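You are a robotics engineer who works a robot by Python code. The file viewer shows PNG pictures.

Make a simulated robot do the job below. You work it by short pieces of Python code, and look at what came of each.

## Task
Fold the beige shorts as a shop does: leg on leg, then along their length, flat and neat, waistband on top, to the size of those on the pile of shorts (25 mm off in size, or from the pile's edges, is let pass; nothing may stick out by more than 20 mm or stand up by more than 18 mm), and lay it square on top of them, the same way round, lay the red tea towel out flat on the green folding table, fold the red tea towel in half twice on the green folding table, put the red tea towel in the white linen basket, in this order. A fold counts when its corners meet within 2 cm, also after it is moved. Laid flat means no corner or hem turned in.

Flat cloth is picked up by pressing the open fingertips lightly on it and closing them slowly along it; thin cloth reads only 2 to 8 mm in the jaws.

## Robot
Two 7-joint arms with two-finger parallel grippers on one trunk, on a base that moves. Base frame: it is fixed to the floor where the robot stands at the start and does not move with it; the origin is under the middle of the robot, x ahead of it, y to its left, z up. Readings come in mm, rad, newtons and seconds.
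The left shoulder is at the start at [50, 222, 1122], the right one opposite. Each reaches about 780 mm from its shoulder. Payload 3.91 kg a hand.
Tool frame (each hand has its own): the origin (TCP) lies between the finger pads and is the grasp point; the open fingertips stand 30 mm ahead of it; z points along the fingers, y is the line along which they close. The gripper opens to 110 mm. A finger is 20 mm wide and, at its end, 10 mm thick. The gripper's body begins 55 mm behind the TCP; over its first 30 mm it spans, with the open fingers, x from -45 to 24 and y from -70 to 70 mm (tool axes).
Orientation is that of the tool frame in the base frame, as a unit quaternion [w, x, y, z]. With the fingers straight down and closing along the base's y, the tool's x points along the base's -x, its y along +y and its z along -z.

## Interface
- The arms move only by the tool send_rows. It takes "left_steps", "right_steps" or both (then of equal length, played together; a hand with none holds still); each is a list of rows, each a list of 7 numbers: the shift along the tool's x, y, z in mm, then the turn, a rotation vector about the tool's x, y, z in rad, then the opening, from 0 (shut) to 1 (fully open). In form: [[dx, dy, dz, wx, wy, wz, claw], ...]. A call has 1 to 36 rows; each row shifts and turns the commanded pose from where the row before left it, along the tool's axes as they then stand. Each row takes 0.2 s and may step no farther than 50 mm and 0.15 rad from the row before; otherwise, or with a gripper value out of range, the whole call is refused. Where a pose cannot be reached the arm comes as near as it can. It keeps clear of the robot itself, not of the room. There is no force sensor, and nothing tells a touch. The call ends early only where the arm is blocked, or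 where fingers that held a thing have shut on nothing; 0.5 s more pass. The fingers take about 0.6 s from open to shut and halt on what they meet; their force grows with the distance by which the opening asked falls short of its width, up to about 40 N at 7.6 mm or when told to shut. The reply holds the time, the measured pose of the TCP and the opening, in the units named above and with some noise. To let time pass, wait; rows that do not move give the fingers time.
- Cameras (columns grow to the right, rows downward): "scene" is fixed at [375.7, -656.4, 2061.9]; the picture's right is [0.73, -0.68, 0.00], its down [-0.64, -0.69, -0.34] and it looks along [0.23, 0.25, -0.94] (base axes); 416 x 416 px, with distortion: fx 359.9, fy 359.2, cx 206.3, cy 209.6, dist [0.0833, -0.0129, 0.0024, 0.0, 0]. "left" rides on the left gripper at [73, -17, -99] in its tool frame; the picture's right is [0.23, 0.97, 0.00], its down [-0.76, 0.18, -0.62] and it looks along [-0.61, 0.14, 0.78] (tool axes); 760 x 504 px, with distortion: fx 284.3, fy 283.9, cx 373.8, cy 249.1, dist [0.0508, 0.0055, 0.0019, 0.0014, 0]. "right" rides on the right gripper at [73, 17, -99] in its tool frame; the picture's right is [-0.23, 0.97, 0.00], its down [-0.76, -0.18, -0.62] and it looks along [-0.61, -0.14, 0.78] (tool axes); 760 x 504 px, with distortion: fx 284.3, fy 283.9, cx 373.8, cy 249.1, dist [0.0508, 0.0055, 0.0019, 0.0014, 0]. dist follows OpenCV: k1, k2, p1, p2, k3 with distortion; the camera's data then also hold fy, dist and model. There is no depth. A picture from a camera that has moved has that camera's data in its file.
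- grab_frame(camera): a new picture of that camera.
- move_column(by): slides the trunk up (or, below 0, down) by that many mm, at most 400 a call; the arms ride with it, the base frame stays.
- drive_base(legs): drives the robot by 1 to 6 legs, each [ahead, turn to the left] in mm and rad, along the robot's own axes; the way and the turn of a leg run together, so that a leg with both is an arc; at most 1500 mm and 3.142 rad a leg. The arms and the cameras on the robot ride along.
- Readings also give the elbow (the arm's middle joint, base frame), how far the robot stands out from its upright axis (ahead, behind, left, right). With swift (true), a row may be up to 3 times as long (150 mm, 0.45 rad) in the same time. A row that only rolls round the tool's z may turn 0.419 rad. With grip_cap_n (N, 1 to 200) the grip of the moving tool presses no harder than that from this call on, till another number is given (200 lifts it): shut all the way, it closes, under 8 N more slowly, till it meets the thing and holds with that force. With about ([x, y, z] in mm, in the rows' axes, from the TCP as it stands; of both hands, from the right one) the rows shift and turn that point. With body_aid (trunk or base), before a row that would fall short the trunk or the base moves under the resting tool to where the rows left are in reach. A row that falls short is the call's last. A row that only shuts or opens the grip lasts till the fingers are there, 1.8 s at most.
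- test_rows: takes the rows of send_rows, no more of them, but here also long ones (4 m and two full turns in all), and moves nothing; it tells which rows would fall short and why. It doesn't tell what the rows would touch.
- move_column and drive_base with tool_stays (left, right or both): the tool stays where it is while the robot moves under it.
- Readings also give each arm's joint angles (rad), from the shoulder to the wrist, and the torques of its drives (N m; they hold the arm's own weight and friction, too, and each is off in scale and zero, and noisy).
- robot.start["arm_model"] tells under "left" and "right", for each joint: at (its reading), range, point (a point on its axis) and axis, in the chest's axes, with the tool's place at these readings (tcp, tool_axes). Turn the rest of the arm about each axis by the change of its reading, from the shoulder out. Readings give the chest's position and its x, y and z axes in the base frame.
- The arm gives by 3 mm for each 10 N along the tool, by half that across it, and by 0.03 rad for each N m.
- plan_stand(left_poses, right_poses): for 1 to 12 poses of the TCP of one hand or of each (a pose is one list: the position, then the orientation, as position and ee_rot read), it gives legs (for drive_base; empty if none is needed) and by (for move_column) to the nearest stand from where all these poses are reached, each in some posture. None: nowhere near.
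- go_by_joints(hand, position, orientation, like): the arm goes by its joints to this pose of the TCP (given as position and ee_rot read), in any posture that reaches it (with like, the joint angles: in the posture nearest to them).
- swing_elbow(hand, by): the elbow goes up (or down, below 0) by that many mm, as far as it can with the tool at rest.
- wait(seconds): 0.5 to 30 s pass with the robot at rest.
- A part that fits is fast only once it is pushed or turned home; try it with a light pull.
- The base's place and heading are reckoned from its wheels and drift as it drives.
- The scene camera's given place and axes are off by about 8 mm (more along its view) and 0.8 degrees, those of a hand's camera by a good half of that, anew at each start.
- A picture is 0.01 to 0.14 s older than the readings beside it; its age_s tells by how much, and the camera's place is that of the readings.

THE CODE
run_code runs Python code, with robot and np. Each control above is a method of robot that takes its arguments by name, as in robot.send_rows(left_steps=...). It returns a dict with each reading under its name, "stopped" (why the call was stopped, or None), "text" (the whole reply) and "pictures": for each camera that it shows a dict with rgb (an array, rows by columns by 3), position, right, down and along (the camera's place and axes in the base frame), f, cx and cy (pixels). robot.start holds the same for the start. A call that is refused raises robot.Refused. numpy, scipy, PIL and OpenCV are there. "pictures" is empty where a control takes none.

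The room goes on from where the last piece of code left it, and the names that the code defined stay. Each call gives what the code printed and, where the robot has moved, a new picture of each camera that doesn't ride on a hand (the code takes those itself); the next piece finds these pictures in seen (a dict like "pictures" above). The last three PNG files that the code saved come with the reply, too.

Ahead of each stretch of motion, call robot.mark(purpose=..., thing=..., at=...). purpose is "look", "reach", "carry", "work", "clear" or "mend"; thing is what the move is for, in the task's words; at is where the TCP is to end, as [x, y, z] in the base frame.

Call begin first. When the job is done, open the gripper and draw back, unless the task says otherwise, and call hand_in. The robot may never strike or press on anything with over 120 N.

Request:
begin()

```text
The code runs in /workdir/runs/start0.
clock: 0.0
left_position: [399.3, 60.0, 1322.3]
left_ee_rot: [0.0, -0.001, 1.0, 0.0]
left_grip_width: 110.0
left_joint angles: [2.758, -0.044, -2.471, 0.869, -0.216, 1.934, -2.574]
left_joint torques: [9.19, 3.31, 1.06, -6.26, -0.13, 0.01, -0.22]
left_elbow: [176.0, 197.0, 1392.0]
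right_position: [377.4, -288.0, 1262.7]
right_ee_rot: [0.001, 0.001, 1.0, 0.0]
right_grip_width: 110.0
right_joint angles: [-0.291, 2.457, 0.761, 1.422, 2.407, -1.892, 0.478]
right_joint torques: [9.34, 4.05, 3.08, -4.55, -0.16, 0.05, 0.05]
right_elbow: [133.0, -399.0, 1347.0]
trunk travel left (down, up): [-364.0, 118.0]
robot x, y, heading: [-2.2, 0.5, 0.004]
stands out: [450.0, 290.0, 290.0, 470.0]
chest position: [-0.0, 0.0, 1122.1]
chest axes: [[1.0, 0.0, 0.0], [0.0, 1.0, 0.0], [0.0, 0.0, 1.0]]
at 0 s; pictures: scene
```

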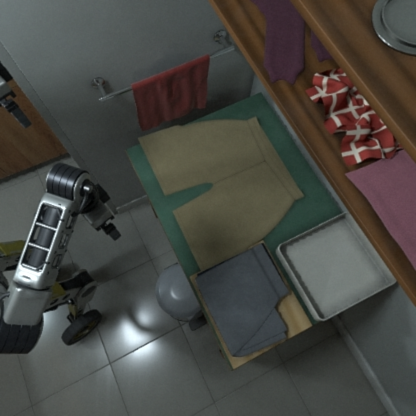

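```python
import numpy as np, cv2, json
from PIL import Image
print(robot.start.keys())
print({k:v for k,v in robot.start.items() if k not in ('pictures','text')})
P={}
for c in ['scene','left','right']:
    r=robot.grab_frame(camera=c)
    p=r['pictures'][c]; P[c]=p
    print(c,{k:v for k,v in p.items() if k!='rgb'})
Image.fromarray(P['scene']['rgb']).resize((1248,1248),Image.LANCZOS).save('s.png')
Image.fromarray(P['left']['rgb']).save('l.png')
Image.fromarray(P['right']['rgb']).save('r.png')
```

```text
dict_keys(['stopped', 'text', 'clock', 'left_position', 'left_ee_rot', 'left_grip_width', 'left_joint angles', 'left_joint torques', 'left_elbow', 'right_position', 'right_ee_rot', 'right_grip_width', 'right_joint angles', 'right_joint torques', 'right_elbow', 'trunk travel left (down, up)', 'robot x, y, heading', 'stands out', 'chest position', 'chest axes', 'pictures', 'arm_model'])
{'stopped': None, 'clock': 0.0, 'left_position': [399.3, 60.0, 1322.3], 'left_ee_rot': [0.0, -0.001, 1.0, 0.0], 'left_grip_width': 110.0, 'left_joint angles': [2.758, -0.044, -2.471, 0.869, -0.216, 1.934, -2.574], 'left_joint torques': [9.19, 3.31, 1.06, -6.26, -0.13, 0.01, -0.22], 'left_elbow': [176.0, 197.0, 1392.0], 'right_position': [377.4, -288.0, 1262.7], 'right_ee_rot': [0.001, 0.001, 1.0, 0.0], 'right_grip_width': 110.0, 'right_joint angles': [-0.291, 2.457, 0.761, 1.422, 2.407, -1.892, 0.478], 'right_joint torques': [9.34, 4.05, 3.08, -4.55, -0.16, 0.05, 0.05], 'right_elbow': [133.0, -399.0, 1347.0], 'trunk travel left (down, up)': [-364.0, 118.0], 'robot x, y, heading': [-2.2, 0.5, 0.004], 'stands out': [450.0, 290.0, 290.0, 470.0], 'chest position': [-0.0, 0.0, 1122.1], 'chest axes': [[1.0, 0.0, 0.0], [0.0, 1.0, 0.0], [0.0, 0.0, 1.0]], 'arm_model': {'left': {'at': [2.75814, -0.04311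, -2.47174, 0.86848, -0.21694, 1.934, -2.57401], 'range': [[-1.15192, 2.96706], [-0.40143, 2.56563], [-2.56563, 2.56563], [0.03491, 2.51327], [-2.86234, 2.86234], [-2.00713, 2.00713], [-3.00197, 3.00197]], 'point': [[50.0, 157.8, 0.0], [50.0, 222.2, 0.0], [83.4, 218.4, 82.7], [175.6, 197.0, 269.4], [244.7, 158.2, 320.4], [399.2, 60.0, 390.1], [399.2, 60.0, 335.1]], 'axis': [[0.0, -1.0, 0.0], [-0.9274, 0.0, 0.3741], [-0.3737, 0.043, -0.9265], [0.5884, 0.7832, -0.201], [-0.7887, 0.5013, -0.3558], [0.5363, 0.844, 0.0002], [-0.0007, 0.0002, 1.0]], 'slides': [False, False, False, False, False, False, False], 'tcp': [399.3, 60.0, 200.1], 'tool_axes': [[-1.0, -0.0015, -0.0007], [-0.0015, 1.0, -0.0002], [0.0007, -0.0002, -1.0]]}, 'right': {'at': [-0.29077, 2.4583, 0.76027, 1.42262, 2.40698, -1.89176, 0.47805], 'range': [[-1.15192, 2.96706], [-0.40143, 2.56563], [-2.56563, 2.56563], [0.03491, 2.51327], [-2.86234, 2.86234], [-2.00713, 2.00713], [-3.00197, 3.00197]], 'point': [[50.0, -157.8, 0.0], [50.0, -222.2, 0.0], [69.9, -278.6, 66.3], [132.5, -399.4, 225.3], [212.2, -373.4, 268.5], [377.3, -288.1, 330.5], [377.3, -288.1, 275.5]], 'axis': [[0.0, -1.0, 0.0], [-0.958, 0.0, 0.2867], [0.2223, -0.6314, 0.7429], [-0.529, 0.562, 0.6359], [0.8428, 0.4353, 0.3165], [0.4589, -0.8885, -0.0001], [0.0009, 0.0005, -1.0]], 'slides': [False, False, False, False, False, False, False], 'tcp': [377.4, -288.0, 140.5], 'tool_axes': [[-1.0, 0.0013, -0.0009], [0.0013, 1.0, 0.0005], [0.0009, 0.0005, -1.0]]}}}
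scene {'position': array([ 375.7, -656.4, 2061.9]), 'right': array([ 0.7329, -0.6804,  0.    ]), 'down': array([-0.6398, -0.6892, -0.3399]), 'along': array([ 0.2313,  0.2491, -0.9404]), 'f': 359.9, 'cx': 206.3, 'cy': 209.6, 'fy': 359.2, 'dist': array([ 0.0833, -0.0129,  0.0024,  0.    ,  0.    ]), 'model': 'radial', 'age_s': 0.103}
left {'position': array([ 325.5,   42.4, 1419.7]), 'right': array([-2.279e-01,  9.737e-01, -3.000e-04]), 'down': array([0.7606, 0.1782, 0.6243]), 'along': array([ 0.6079,  0.142 , -0.7812]), 'f': 284.3, 'cx': 373.8, 'cy': 249.1, 'fy': 283.9, 'dist': array([0.0508, 0.0055, 0.0019, 0.0014, 0.    ]), 'model': 'radial', 'age_s': 0.121}
right {'position': array([ 304.3, -271. , 1360.9]), 'right': array([0.2292, 0.9733, 0.0012]), 'down': array([ 0.7603, -0.1798,  0.6242]), 'along': array([ 0.6078, -0.1422, -0.7812]), 'f': 284.3, 'cx': 373.8, 'cy': 249.1, 'fy': 283.9, 'dist': array([0.0508, 0.0055, 0.0019, 0.0014, 0.    ]), 'model': 'radial', 'age_s': 0.114}
at 0 s; pictures: s.png, l.png, r.png
```

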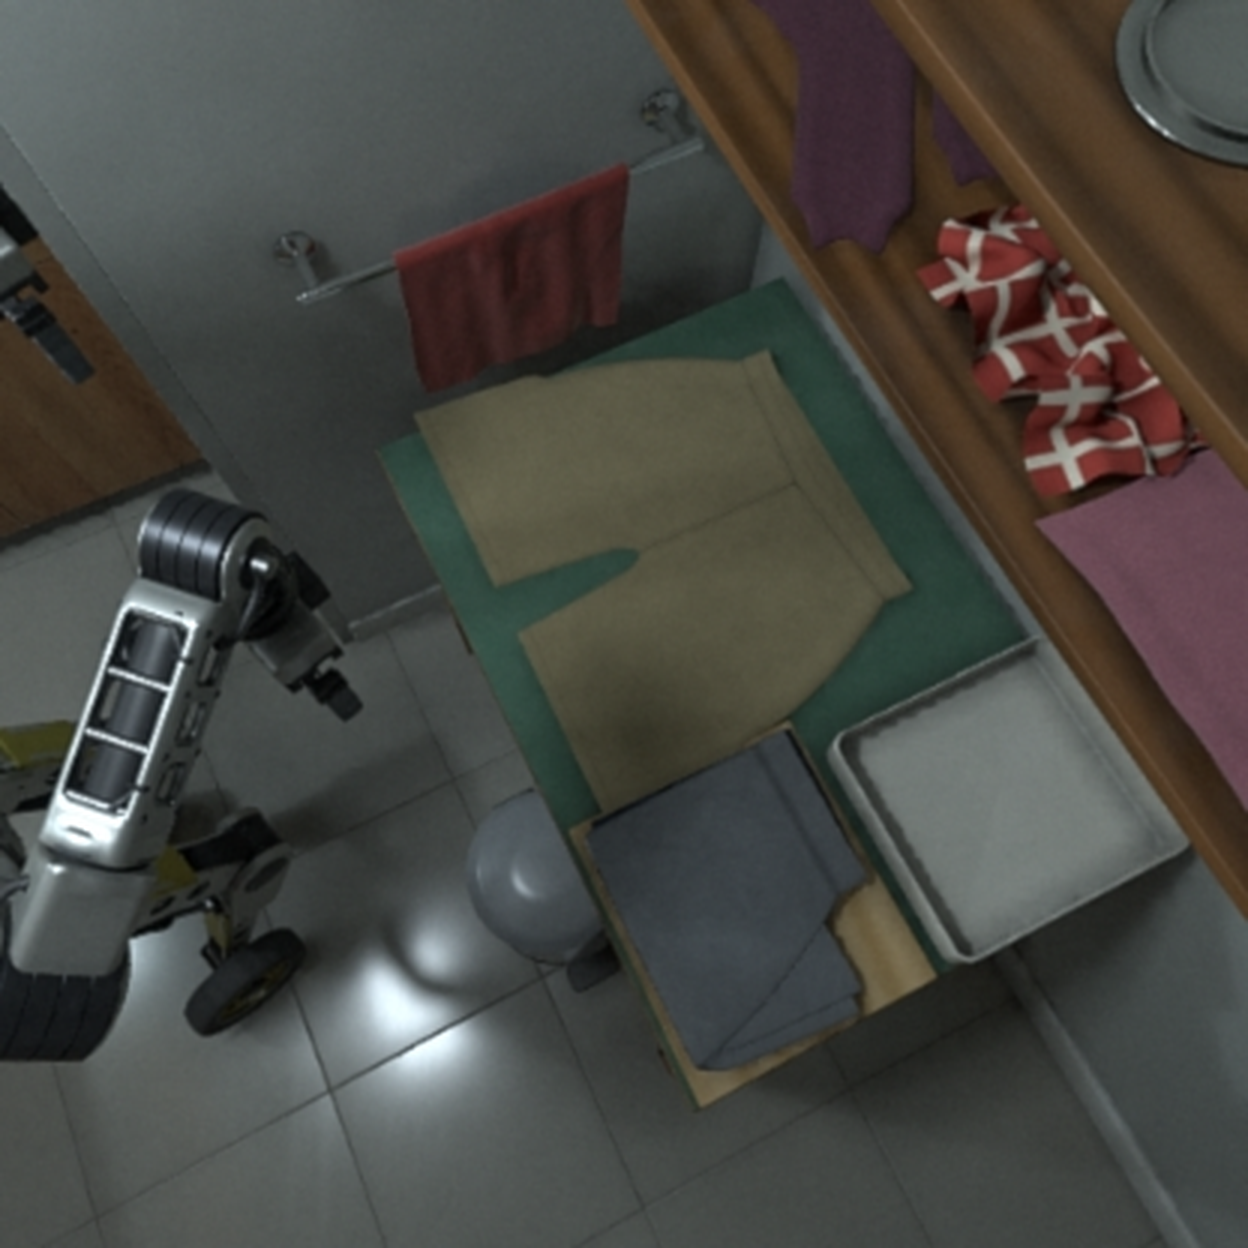

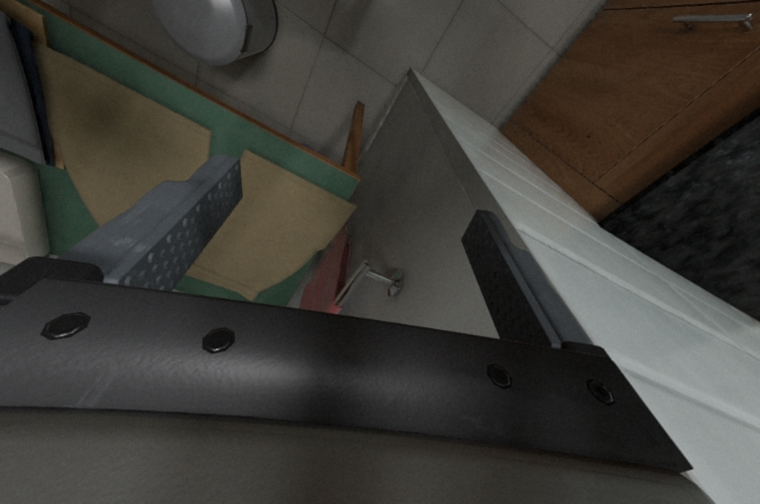

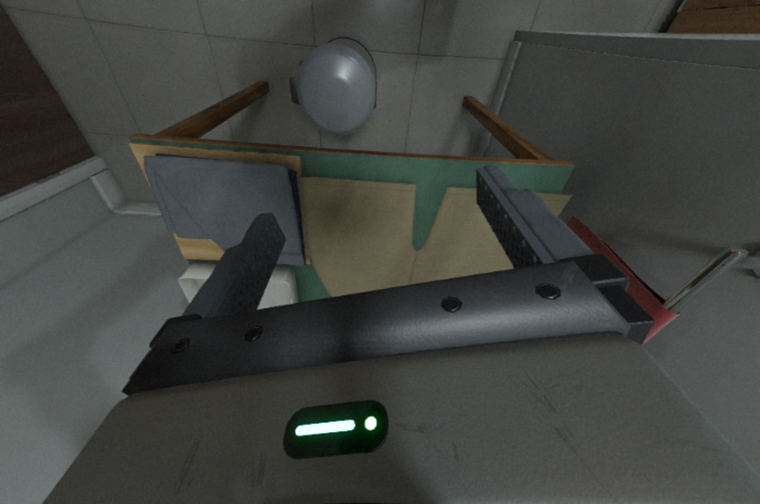

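```python
from scipy.spatial.transform import Rotation as Rot
from scipy.optimize import least_squares
np.set_printoptions(precision=3,suppress=True)
def K(p): return np.array([[p['f'],0,p['cx']],[0,p['fy'],p['cy']],[0,0,1.]])
def Rc(p):
    M=np.array([p['right'],p['down'],p['along']],float)
    u,s,vt=np.linalg.svd(M); return u@vt
def ray(p,uv):
    n=cv2.undistortPoints(np.array([[uv]],float),K(p),np.array(p['dist'],float))[0,0]
    d=Rc(p).T@np.array([n[0],n[1],1.]); return d/np.linalg.norm(d)
def onz(p,uv,z):
    d=ray(p,uv); o=np.array(p['position'],float); return o+d*(z-o[2])/d[2]
def proj(p,X):
    X=np.atleast_2d(np.array(X,float)); c=(X-p['position'])@Rc(p).T
    x=c[:,0]/c[:,2]; y=c[:,1]/c[:,2]; k1,k2,p1,p2,k3=p['dist']; r2=x*x+y*y
    f=1+k1*r2+k2*r2*r2+k3*r2**3
    u=(x*f+2*p1*x*y+p2*(r2+2*x*x))*p['f']+p['cx']; v=(y*f+p1*(r2+2*y*y)+2*p2*x*y)*p['fy']+p['cy']
    u[c[:,2]<=0]=-1e4
    return np.stack([u,v],1)
def tri(obs):
    A=np.zeros((3,3));b=np.zeros(3)
    for p,uv in obs:
        d=ray(p,uv);M=np.eye(3)-np.outer(d,d);A+=M;b+=M@p['position']
    X=np.linalg.solve(A,b)
    return X,[round(float(np.linalg.norm(np.cross(X-p['position'],ray(p,uv)))),1) for p,uv in obs]
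def zoom(img,box,s,name,gain=1.5,step=20):
    if isinstance(img,dict): img=img['rgb']
    x0,y0,x1,y1=box
    a=np.clip(img[y0:y1,x0:x1].astype(float)*gain,0,255).astype(np.uint8)
    a=cv2.resize(a,None,fx=s,fy=s,interpolation=cv2.INTER_CUBIC)
    for x in range((x0//step+1)*step,x1,step):
        X=int((x-x0+.5)*s); cv2.line(a,(X,0),(X,8),(255,255,0),1); cv2.putText(a,str(x),(X-12,20),0,0.4,(255,255,0),1)
    for y in range((y0//step+1)*step,y1,step):
        Y=int((y-y0+.5)*s); cv2.line(a,(0,Y),(8,Y),(255,255,0),1); cv2.putText(a,str(y),(10,Y+4),0,0.4,(255,255,0),1)
    for x in range((x0//step+1)*step,x1,step):
        for y in range((y0//step+1)*step,y1,step):
            cv2.circle(a,(int((x-x0+.5)*s),int((y-y0+.5)*s)),1,(255,255,0),-1)
    Image.fromarray(a).save(name)
def avg(c,n=6):
    L=[robot.grab_frame(camera=c)['pictures'][c] for i in range(n)]
    p=dict(L[-1]); p['rgb']=np.mean([l['rgb'].astype(float) for l in L],0).round().astype(np.uint8)
    for k in ['position','right','down','along']: p[k]=np.mean([l[k] for l in L],0)
    return p
P0={c:avg(c) for c in ['scene','left','right']}
zoom(P0['scene'],(110,80,410,380),4,'s.png',1.7)
zoom(P0['right'],(110,110,610,320),3,'r.png',1.7)
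zoom(P0['left'],(0,0,420,330),3,'l.png',1.9)
```

```text
at 0 s; pictures: s.png, r.png, l.png
```

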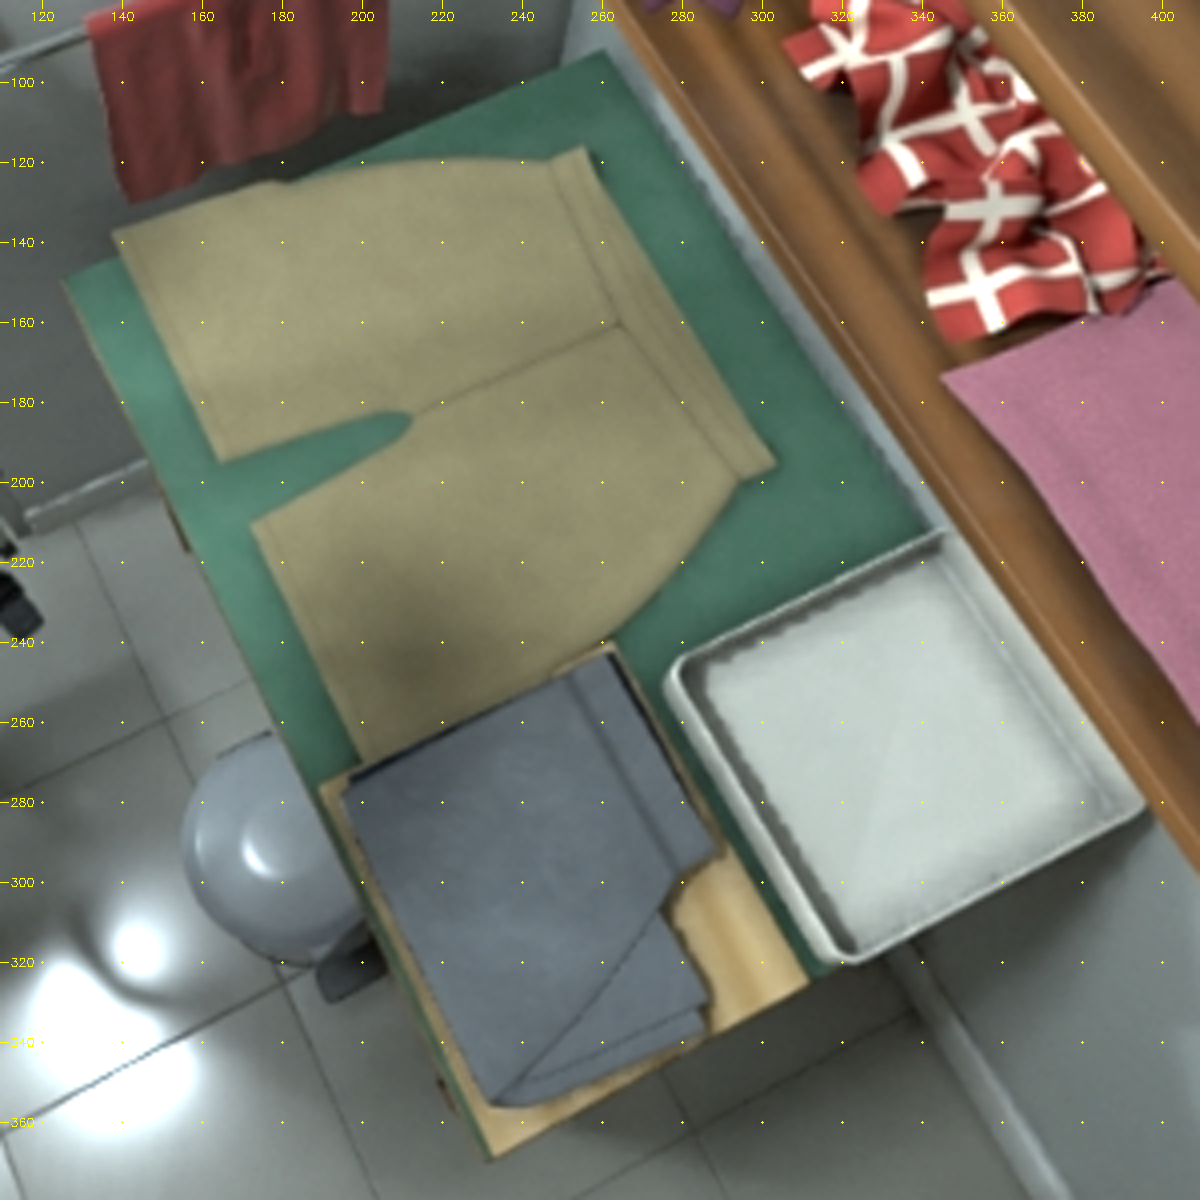

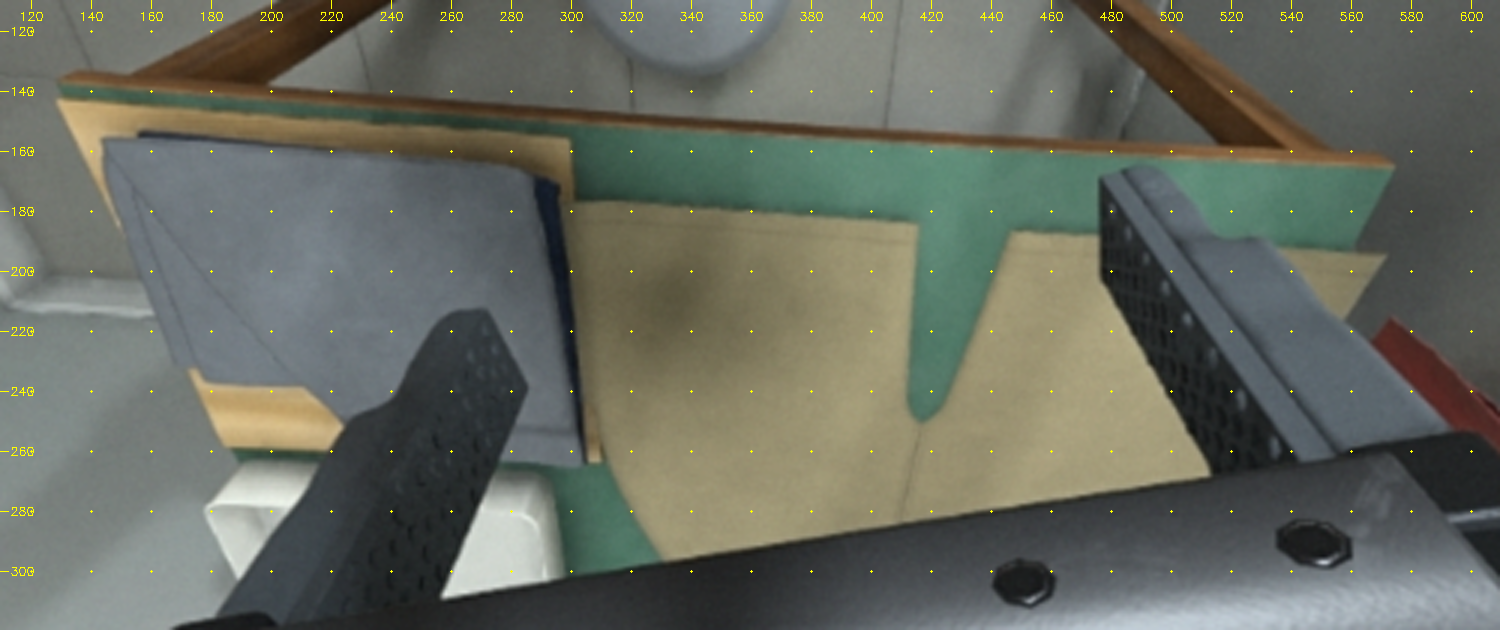

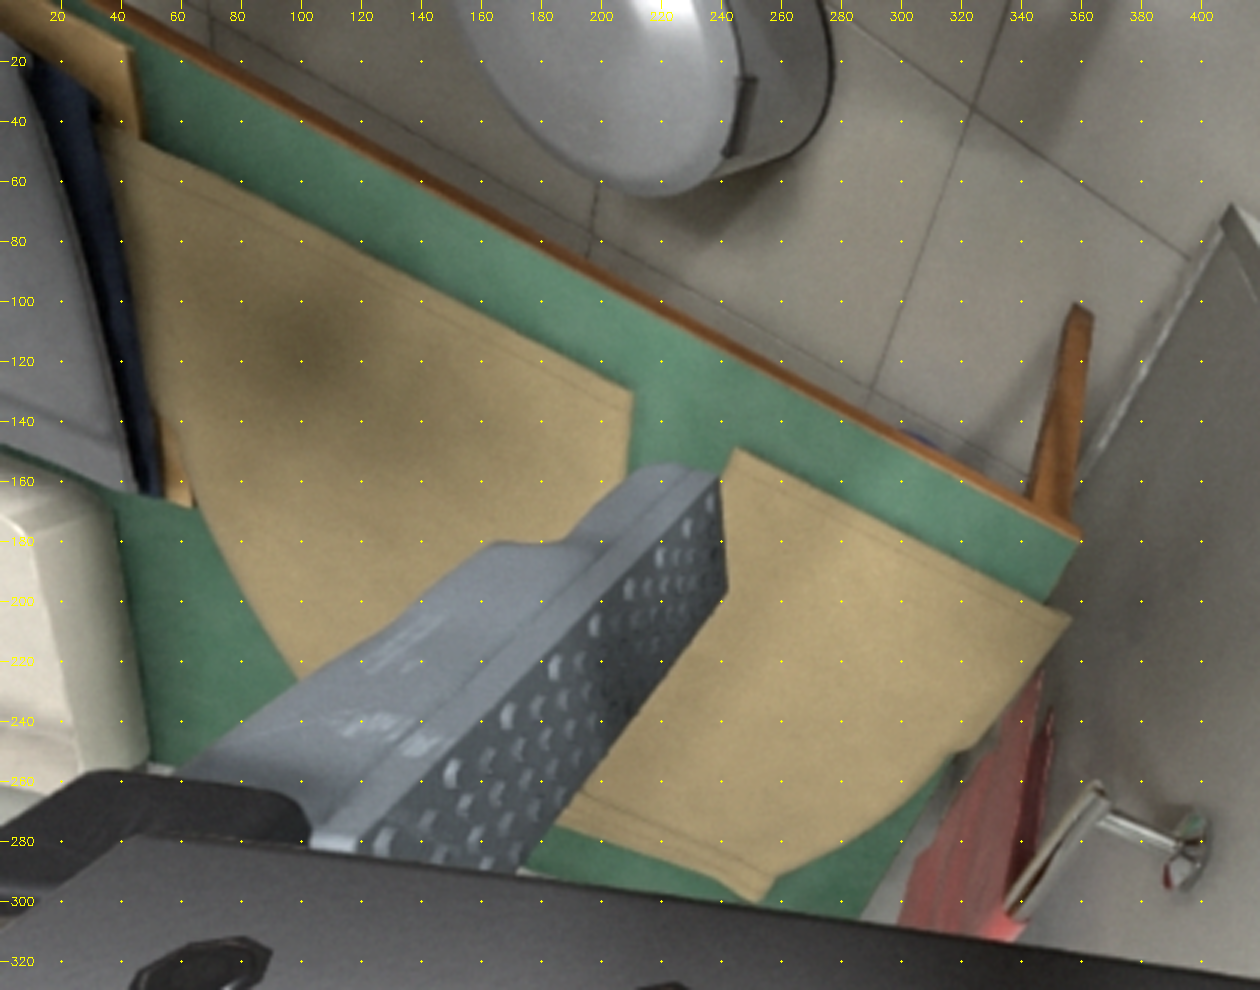

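```python
def zp(x,y,box,s): return (box[0]+x/s-.5,box[1]+y/s-.5)
S=lambda x,y:(P0['scene'],zp(x,y,(110,80),4))
R_=lambda x,y:(P0['right'],zp(x,y,(110,110),3))
L_=lambda x,y:(P0['left'],zp(x,y,(0,0),3))
pts={'tabNL':[S(63,284),R_(1394,167),L_(1080,541)],
'hemLo':[S(111,233),R_(1386,255),L_(1072,619)],
'hemLi':[S(221,462),R_(1011,231),L_(735,447)],
'hemRi':[S(250,527),R_(918,225),L_(633,391)],
'crotch':[S(413,416),R_(921,422)],
'wL':[S(585,146),L_(758,904)],
'boardNL':[S(318,787),R_(572,139),L_(132,47)],
'boardFL':[S(611,640),R_(601,461),L_(191,506)],
'boardNR':[S(491,1160),R_(57,99)],
'boardFR':[S(809,982),R_(226,447)],
'pileFL':[S(606,654),R_(583,465),L_(137,492)],
'pileNR':[S(492,1102),R_(103,139)],
'pileNL':[S(341,793),R_(532,174)],
}
for k,v in pts.items(): print(k,*tri(v), tri(v[1:])[0] if len(v)>2 else '')
zoom(P0['scene'],(70,0,270,160),6,'s.png',1.7,10)
zoom(P0['right'],(540,160,760,360),5,'r.png',1.7)
```

```text
tabNL [622.223  74.822 793.332] [5.5, 7.6, 5.0] [628.044  75.637 781.05 ]
hemLo [691.354  82.814 796.189] [8.2, 8.2, 5.3] [698.733  83.067 781.734]
hemLi [ 605.772 -178.812  803.76 ] [6.4, 4.7, 6.1] [ 606.675 -181.69   796.564]
hemRi [ 584.186 -243.741  802.764] [4.2, 4.2, 6.8] [ 583.49  -245.378  800.047]
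crotch [ 774.116 -264.898  798.441] [4.9, 4.9] 
wL [1097.496 -171.326  813.482] [7.0, 7.0] 
boardNL [ 469.66  -461.92   803.733] [4.0, 5.0, 8.4] [ 463.902 -453.423  818.061]
boardFL [ 746.616 -546.627  803.476] [8.2, 1.3, 7.7] [ 733.194 -538.517  815.405]
boardNR [ 382.549 -773.03   789.194] [2.6, 2.6] 
boardFR [ 666.806 -856.669  789.845] [1.1, 1.1] 
pileFL [ 728.937 -553.279  825.321] [6.8, 2.1, 7.5] [ 713.744 -541.702  840.72 ]
pileNR [ 408.755 -742.6    813.996] [0.6, 0.6] 
pileNL [ 481.855 -484.264  831.069] [0.5, 0.5]
at 0 s; pictures: s.png, r.png
```

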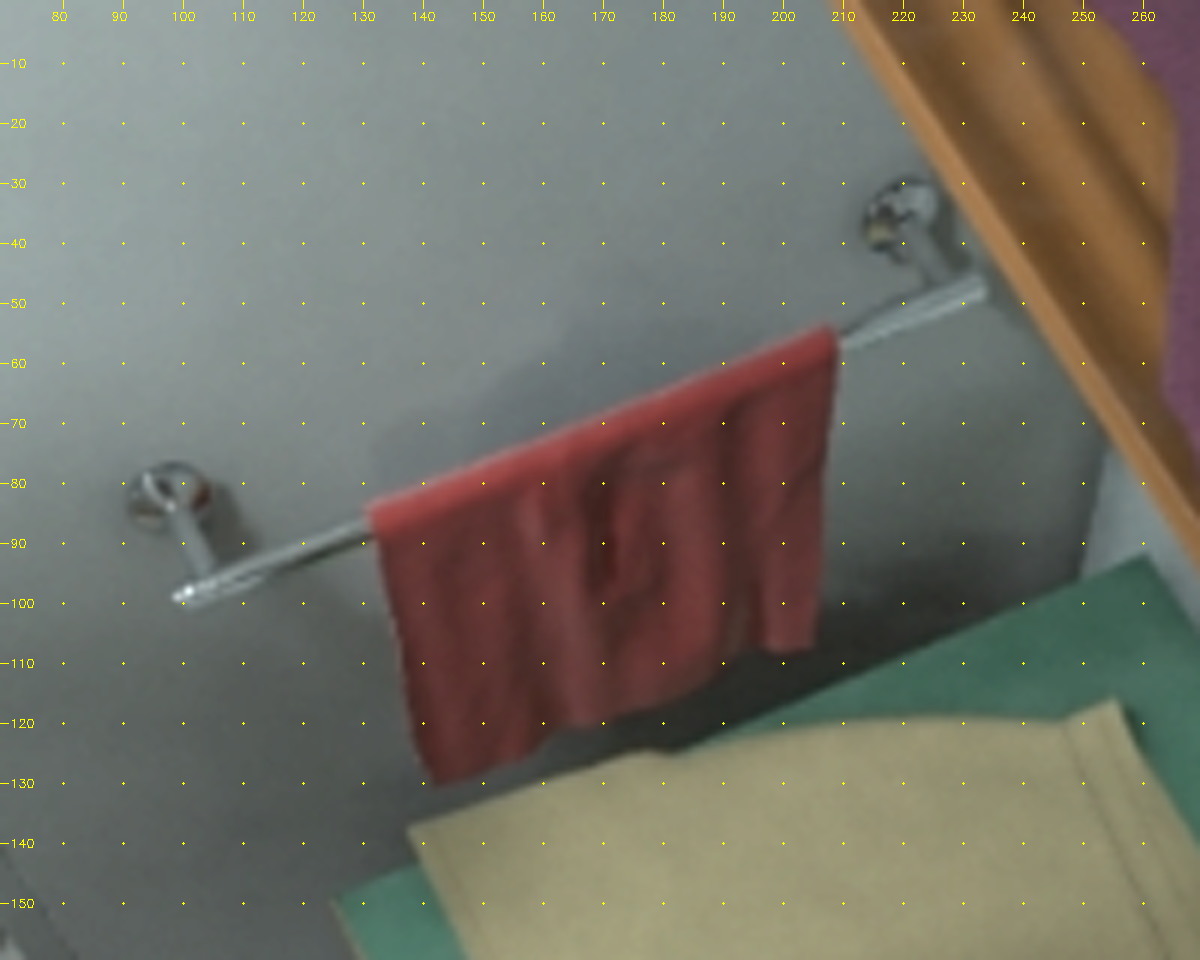

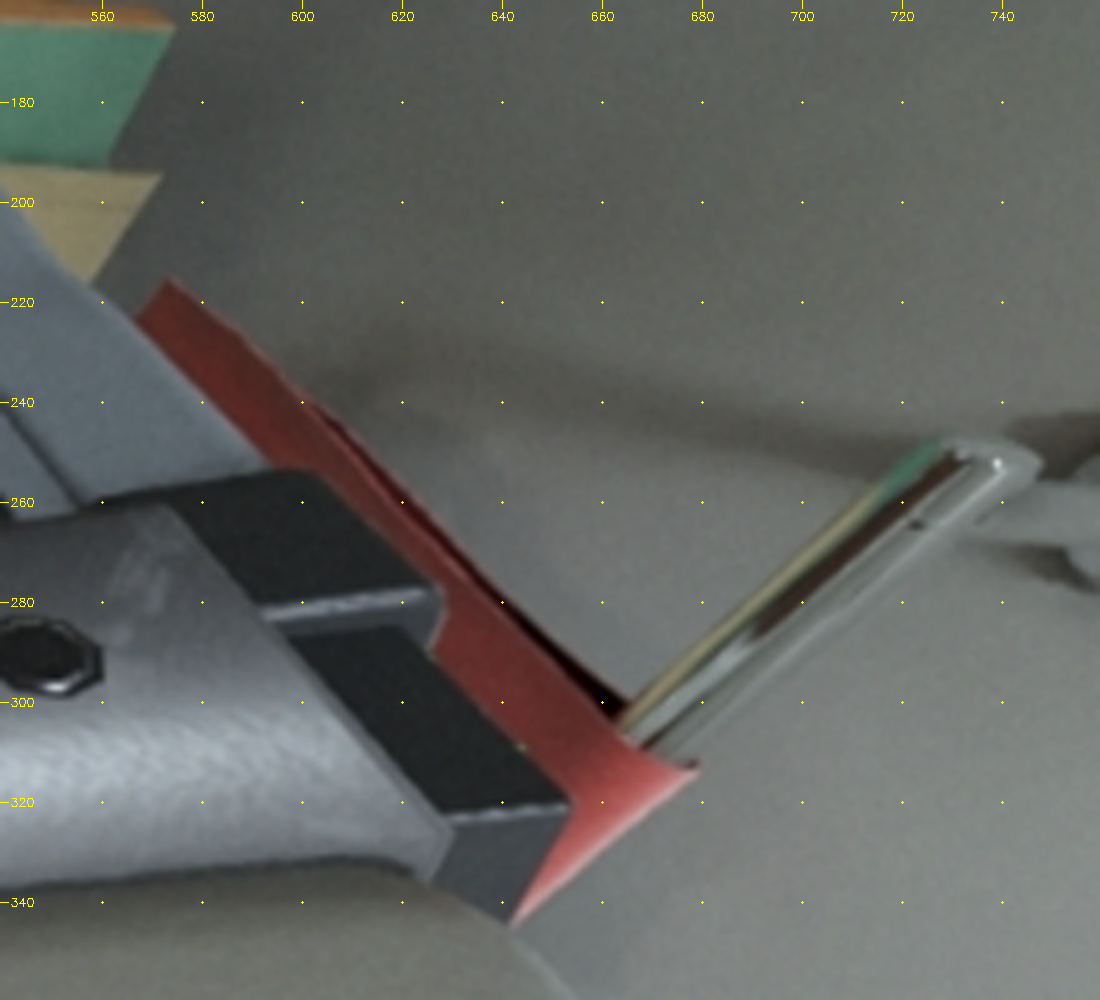

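```python
S2=lambda x,y:(P0['scene'],zp(x,y,(70,0),6))
R2=lambda x,y:(P0['right'],zp(x,y,(540,160),5))
pts.update({'railN':[S2(178,597),R2(990,455),L_(1099,790)],'towTopN':[S2(368,506),R2(698,766),L_(1024,920)],'towBotN':[S2(434,788),R2(169,277),L_(1040,668)]})
for k in ['railN','towTopN','towBotN']: print(k,*tri(pts[k]))
def ortho(p,z,th,org,ur,vr,s=1.0,gain=1.7,grid=50,name=None):
    # u: along table depth (up in the picture), v: to the left
    c,sn=np.cos(th),np.sin(th)
    us=np.arange(ur[1],ur[0],-1/s); vs=np.arange(vr[1],vr[0],-1/s)
    V,U=np.meshgrid(vs,us)
    X=np.stack([org[0]+c*U-sn*V,org[1]+sn*U+c*V,np.full_like(U,z)],-1).reshape(-1,3)
    uv=proj(p,X).reshape(U.shape+(2,)).astype(np.float32)
    a=cv2.remap(p['rgb'],uv[...,0],uv[...,1],cv2.INTER_CUBIC)
    a=np.clip(a.astype(float)*gain,0,255).astype(np.uint8)
    if grid:
        for u in range(int(np.ceil(ur[0]/grid))*grid,int(ur[1]),grid):
            Y=int(round((ur[1]-u)*s)); cv2.putText(a,str(u),(2,Y+4),0,0.4,(255,255,0),1)
            for v in range(int(np.ceil(vr[0]/grid))*grid,int(vr[1]),grid):
                Xp=int(round((vr[1]-v)*s)); cv2.drawMarker(a,(Xp,Y),(255,255,0),0,5,1)
        for v in range(int(np.ceil(vr[0]/grid))*grid,int(vr[1]),grid):
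            Xp=int(round((vr[1]-v)*s)); cv2.putText(a,str(v),(Xp-14,12),0,0.4,(255,255,0),1)
    if name: Image.fromarray(a).save(name)
    return a
a=onz(P0['scene'],zp(63,284,(110,80),4),797); b=onz(P0['scene'],zp(486,1158,(110,80),4),797)
TH=np.arctan2(*(a-b)[[1,0]])-np.pi/2; print(a,b,TH,np.degrees(TH))
ortho(P0['scene'],797,TH,(0,0),(500,1300),(-720,380),1.2,name='s.png')
ortho(P0['right'],797,TH,(0,0),(500,1300),(-720,380),1.2,name='r.png')
ortho(P0['left'],797,TH,(0,0),(500,1300),(-720,380),1.2,name='l.png');
```

```text
railN [ 621.781  100.868 1081.981] [11.1, 8.2, 3.8]
towTopN [ 731.102   78.391 1085.172] [9.5, 6.3, 3.9]
towBotN [710.368  64.087 846.771] [8.7, 7.1, 3.9]
[621.556  78.992 797.   ] [ 378.052 -769.072  797.   ] -0.2796073406765067 -16.020320541640423
at 0 s; pictures: s.png, r.png, l.png
```

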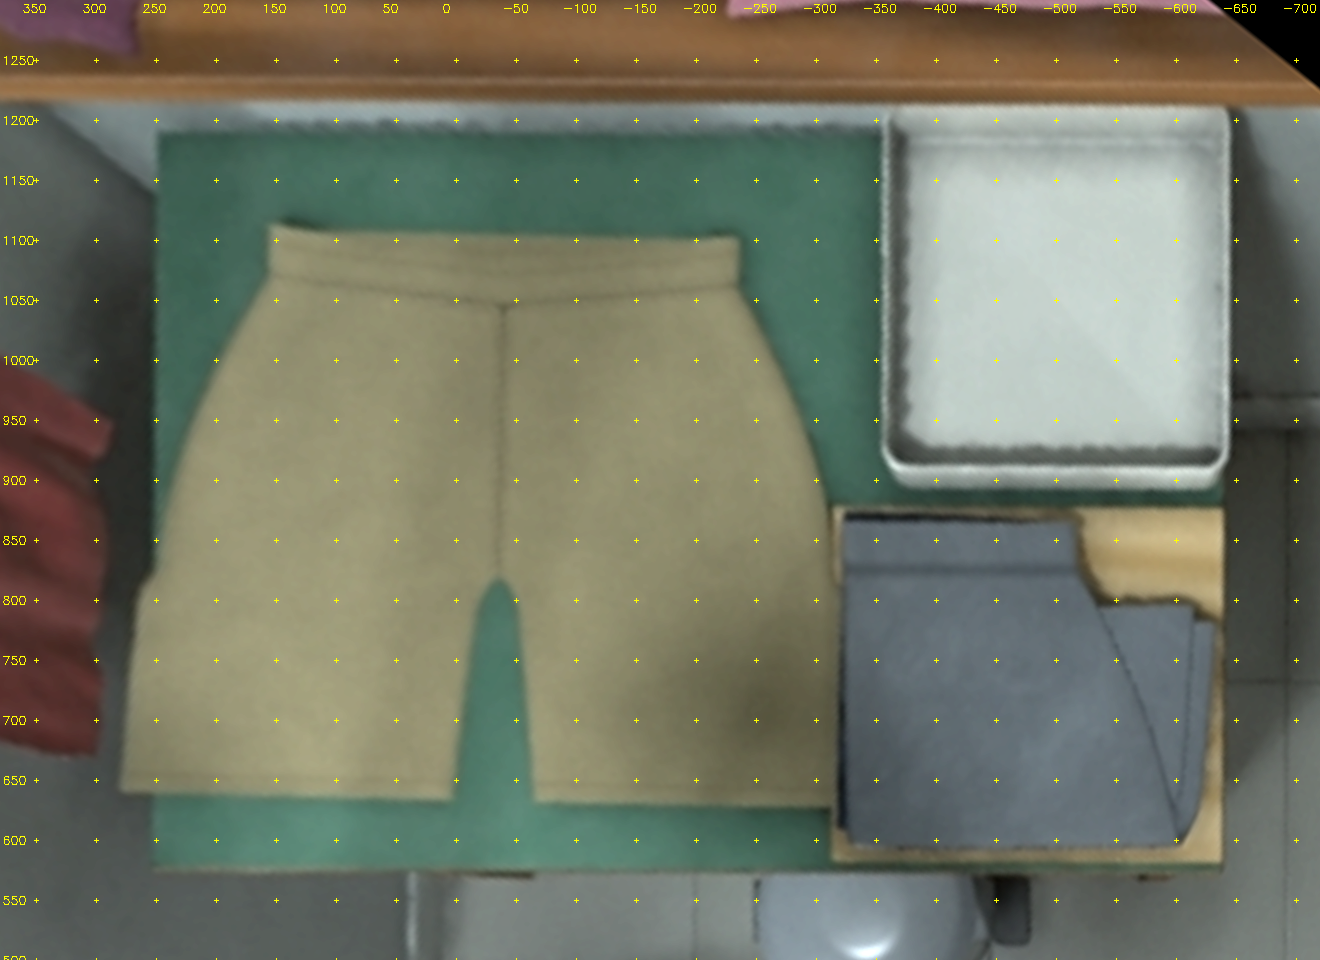

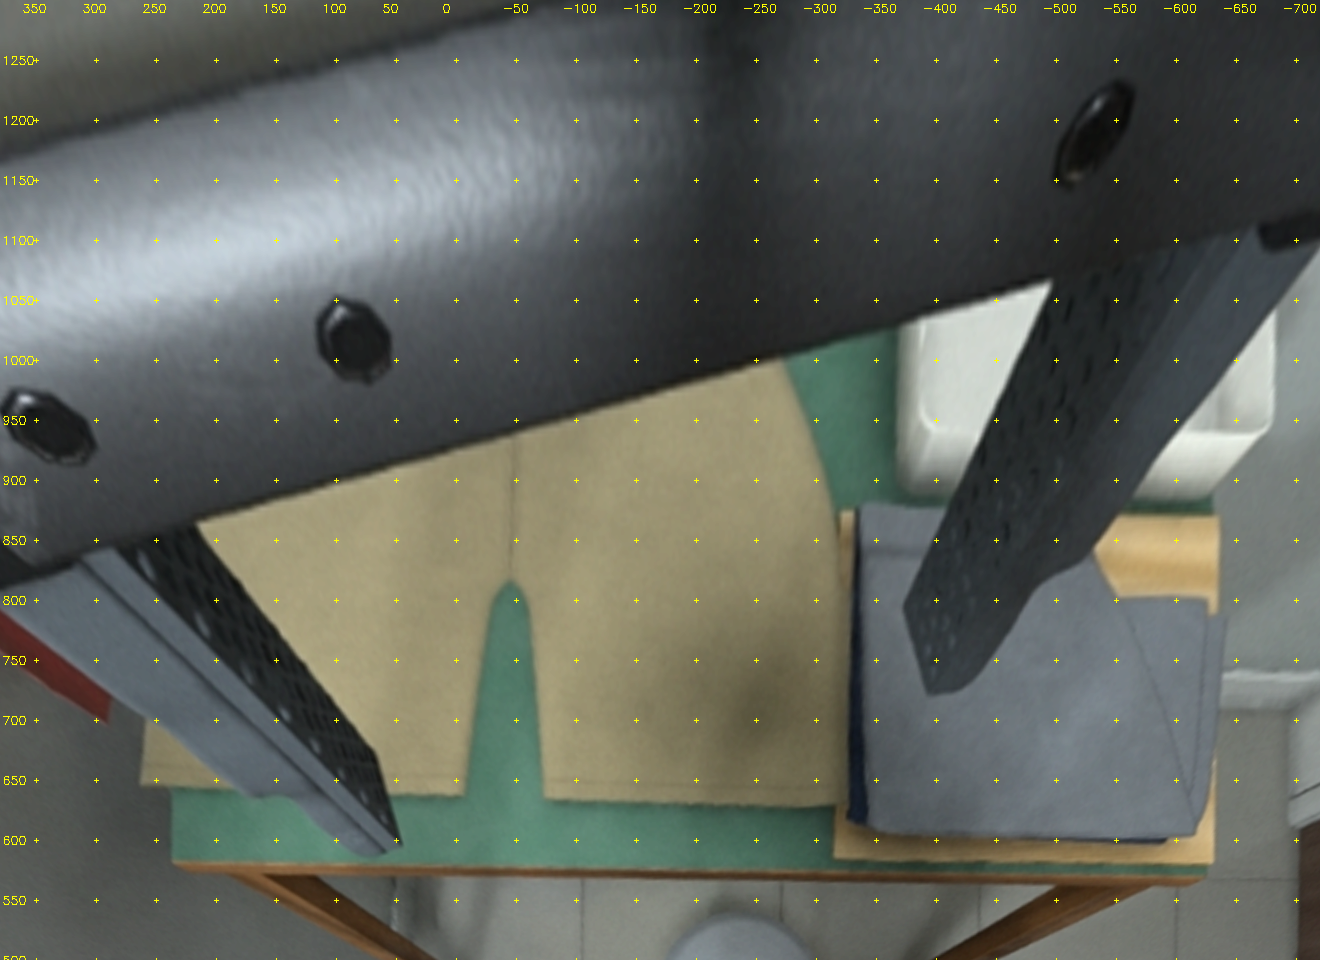

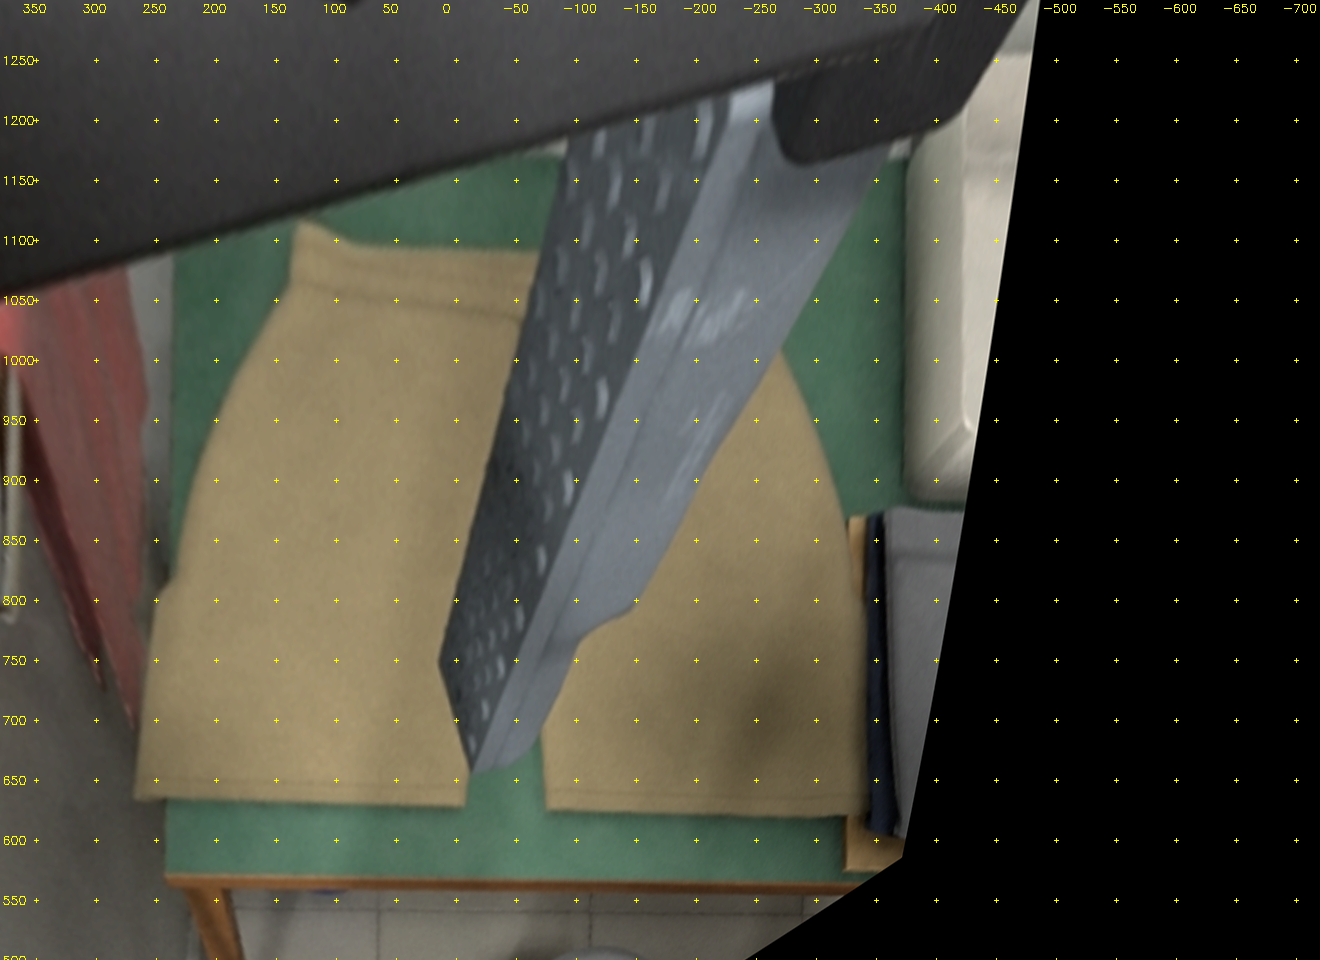

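```python
def W(u,v,z): 
    c,s=np.cos(TH),np.sin(TH); return np.array([c*u-s*v,s*u+c*v,z],float)
def T(X):
    c,s=np.cos(TH),np.sin(TH); return np.array([c*X[0]+s*X[1],-s*X[0]+c*X[1],X[2]],float)
zoom(P0['scene'],(0,150,240,390),5,'s.png',1.7)
zoom(P0['right'],(200,0,600,160),3,'r.png',1.7)
a=ortho(P0['scene'],0,TH,(0,0),(-300,1300),(-900,700),0.45,grid=100)
b=ortho(P0['right'],0,TH,(0,0),(-300,1300),(-900,700),0.45,grid=100)
Image.fromarray(np.hstack([a,b])).save('l.png')
for k in ['railN','towTopN','towBotN']: print(k,T(tri(pts[k])[0]))
def Rt(yaw=0,tilt=0,roll=0):
    # tool pointing down, closing along table v when yaw=0; tilt: fingers lean forward (+u); roll: fingers lean to the left (+v)
    base=Rot.from_matrix(np.diag([-1.,1,-1]))
    return Rot.from_euler('z',TH)*Rot.from_euler('x',np.radians(roll))*Rot.from_euler('y',-np.radians(tilt))*Rot.from_euler('z',np.radians(yaw))*base
def q(R): x=R.as_quat(); return [float(x[3]),float(x[0]),float(x[1]),float(x[2])]
def pose(p,R): return [float(x) for x in p]+q(R)
for u,t in [(700,0),(850,0),(950,0),(1080,0),(1080,30),(1080,45),(1080,60)]:
    try:
        r=robot.plan_stand(left_poses=[pose(W(u,100,825),Rt(0,t))])
        print(u,t,r['text'])
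    except Exception as e: print(u,t,e)
```

```text
railN [ 569.796  268.549 1081.981]
towTopN [ 681.075  277.115 1085.172]
towBotN [665.093 257.644 846.771]
700 0 legs: [[0.0, -0.464], [167.7, 0.0], [0.0, -0.059]]
by: 0.0
850 0 legs: [[225.0, 0.0], [0.0, -1.047]]
by: 0.0
950 0 legs: [[225.0, 0.0], [0.0, -1.571]]
by: -100.0
1080 0 legs: None
by: None
1080 30 legs: [[225.0, 0.0], [0.0, -1.571]]
by: -100.0
1080 45 legs: [[225.0, 0.0], [0.0, -1.571]]
by: -100.0
1080 60 legs: [[225.0, 0.0], [0.0, -1.571]]
by: -200.0
at 0 s; pictures: scene, s.png, r.png, l.png
```

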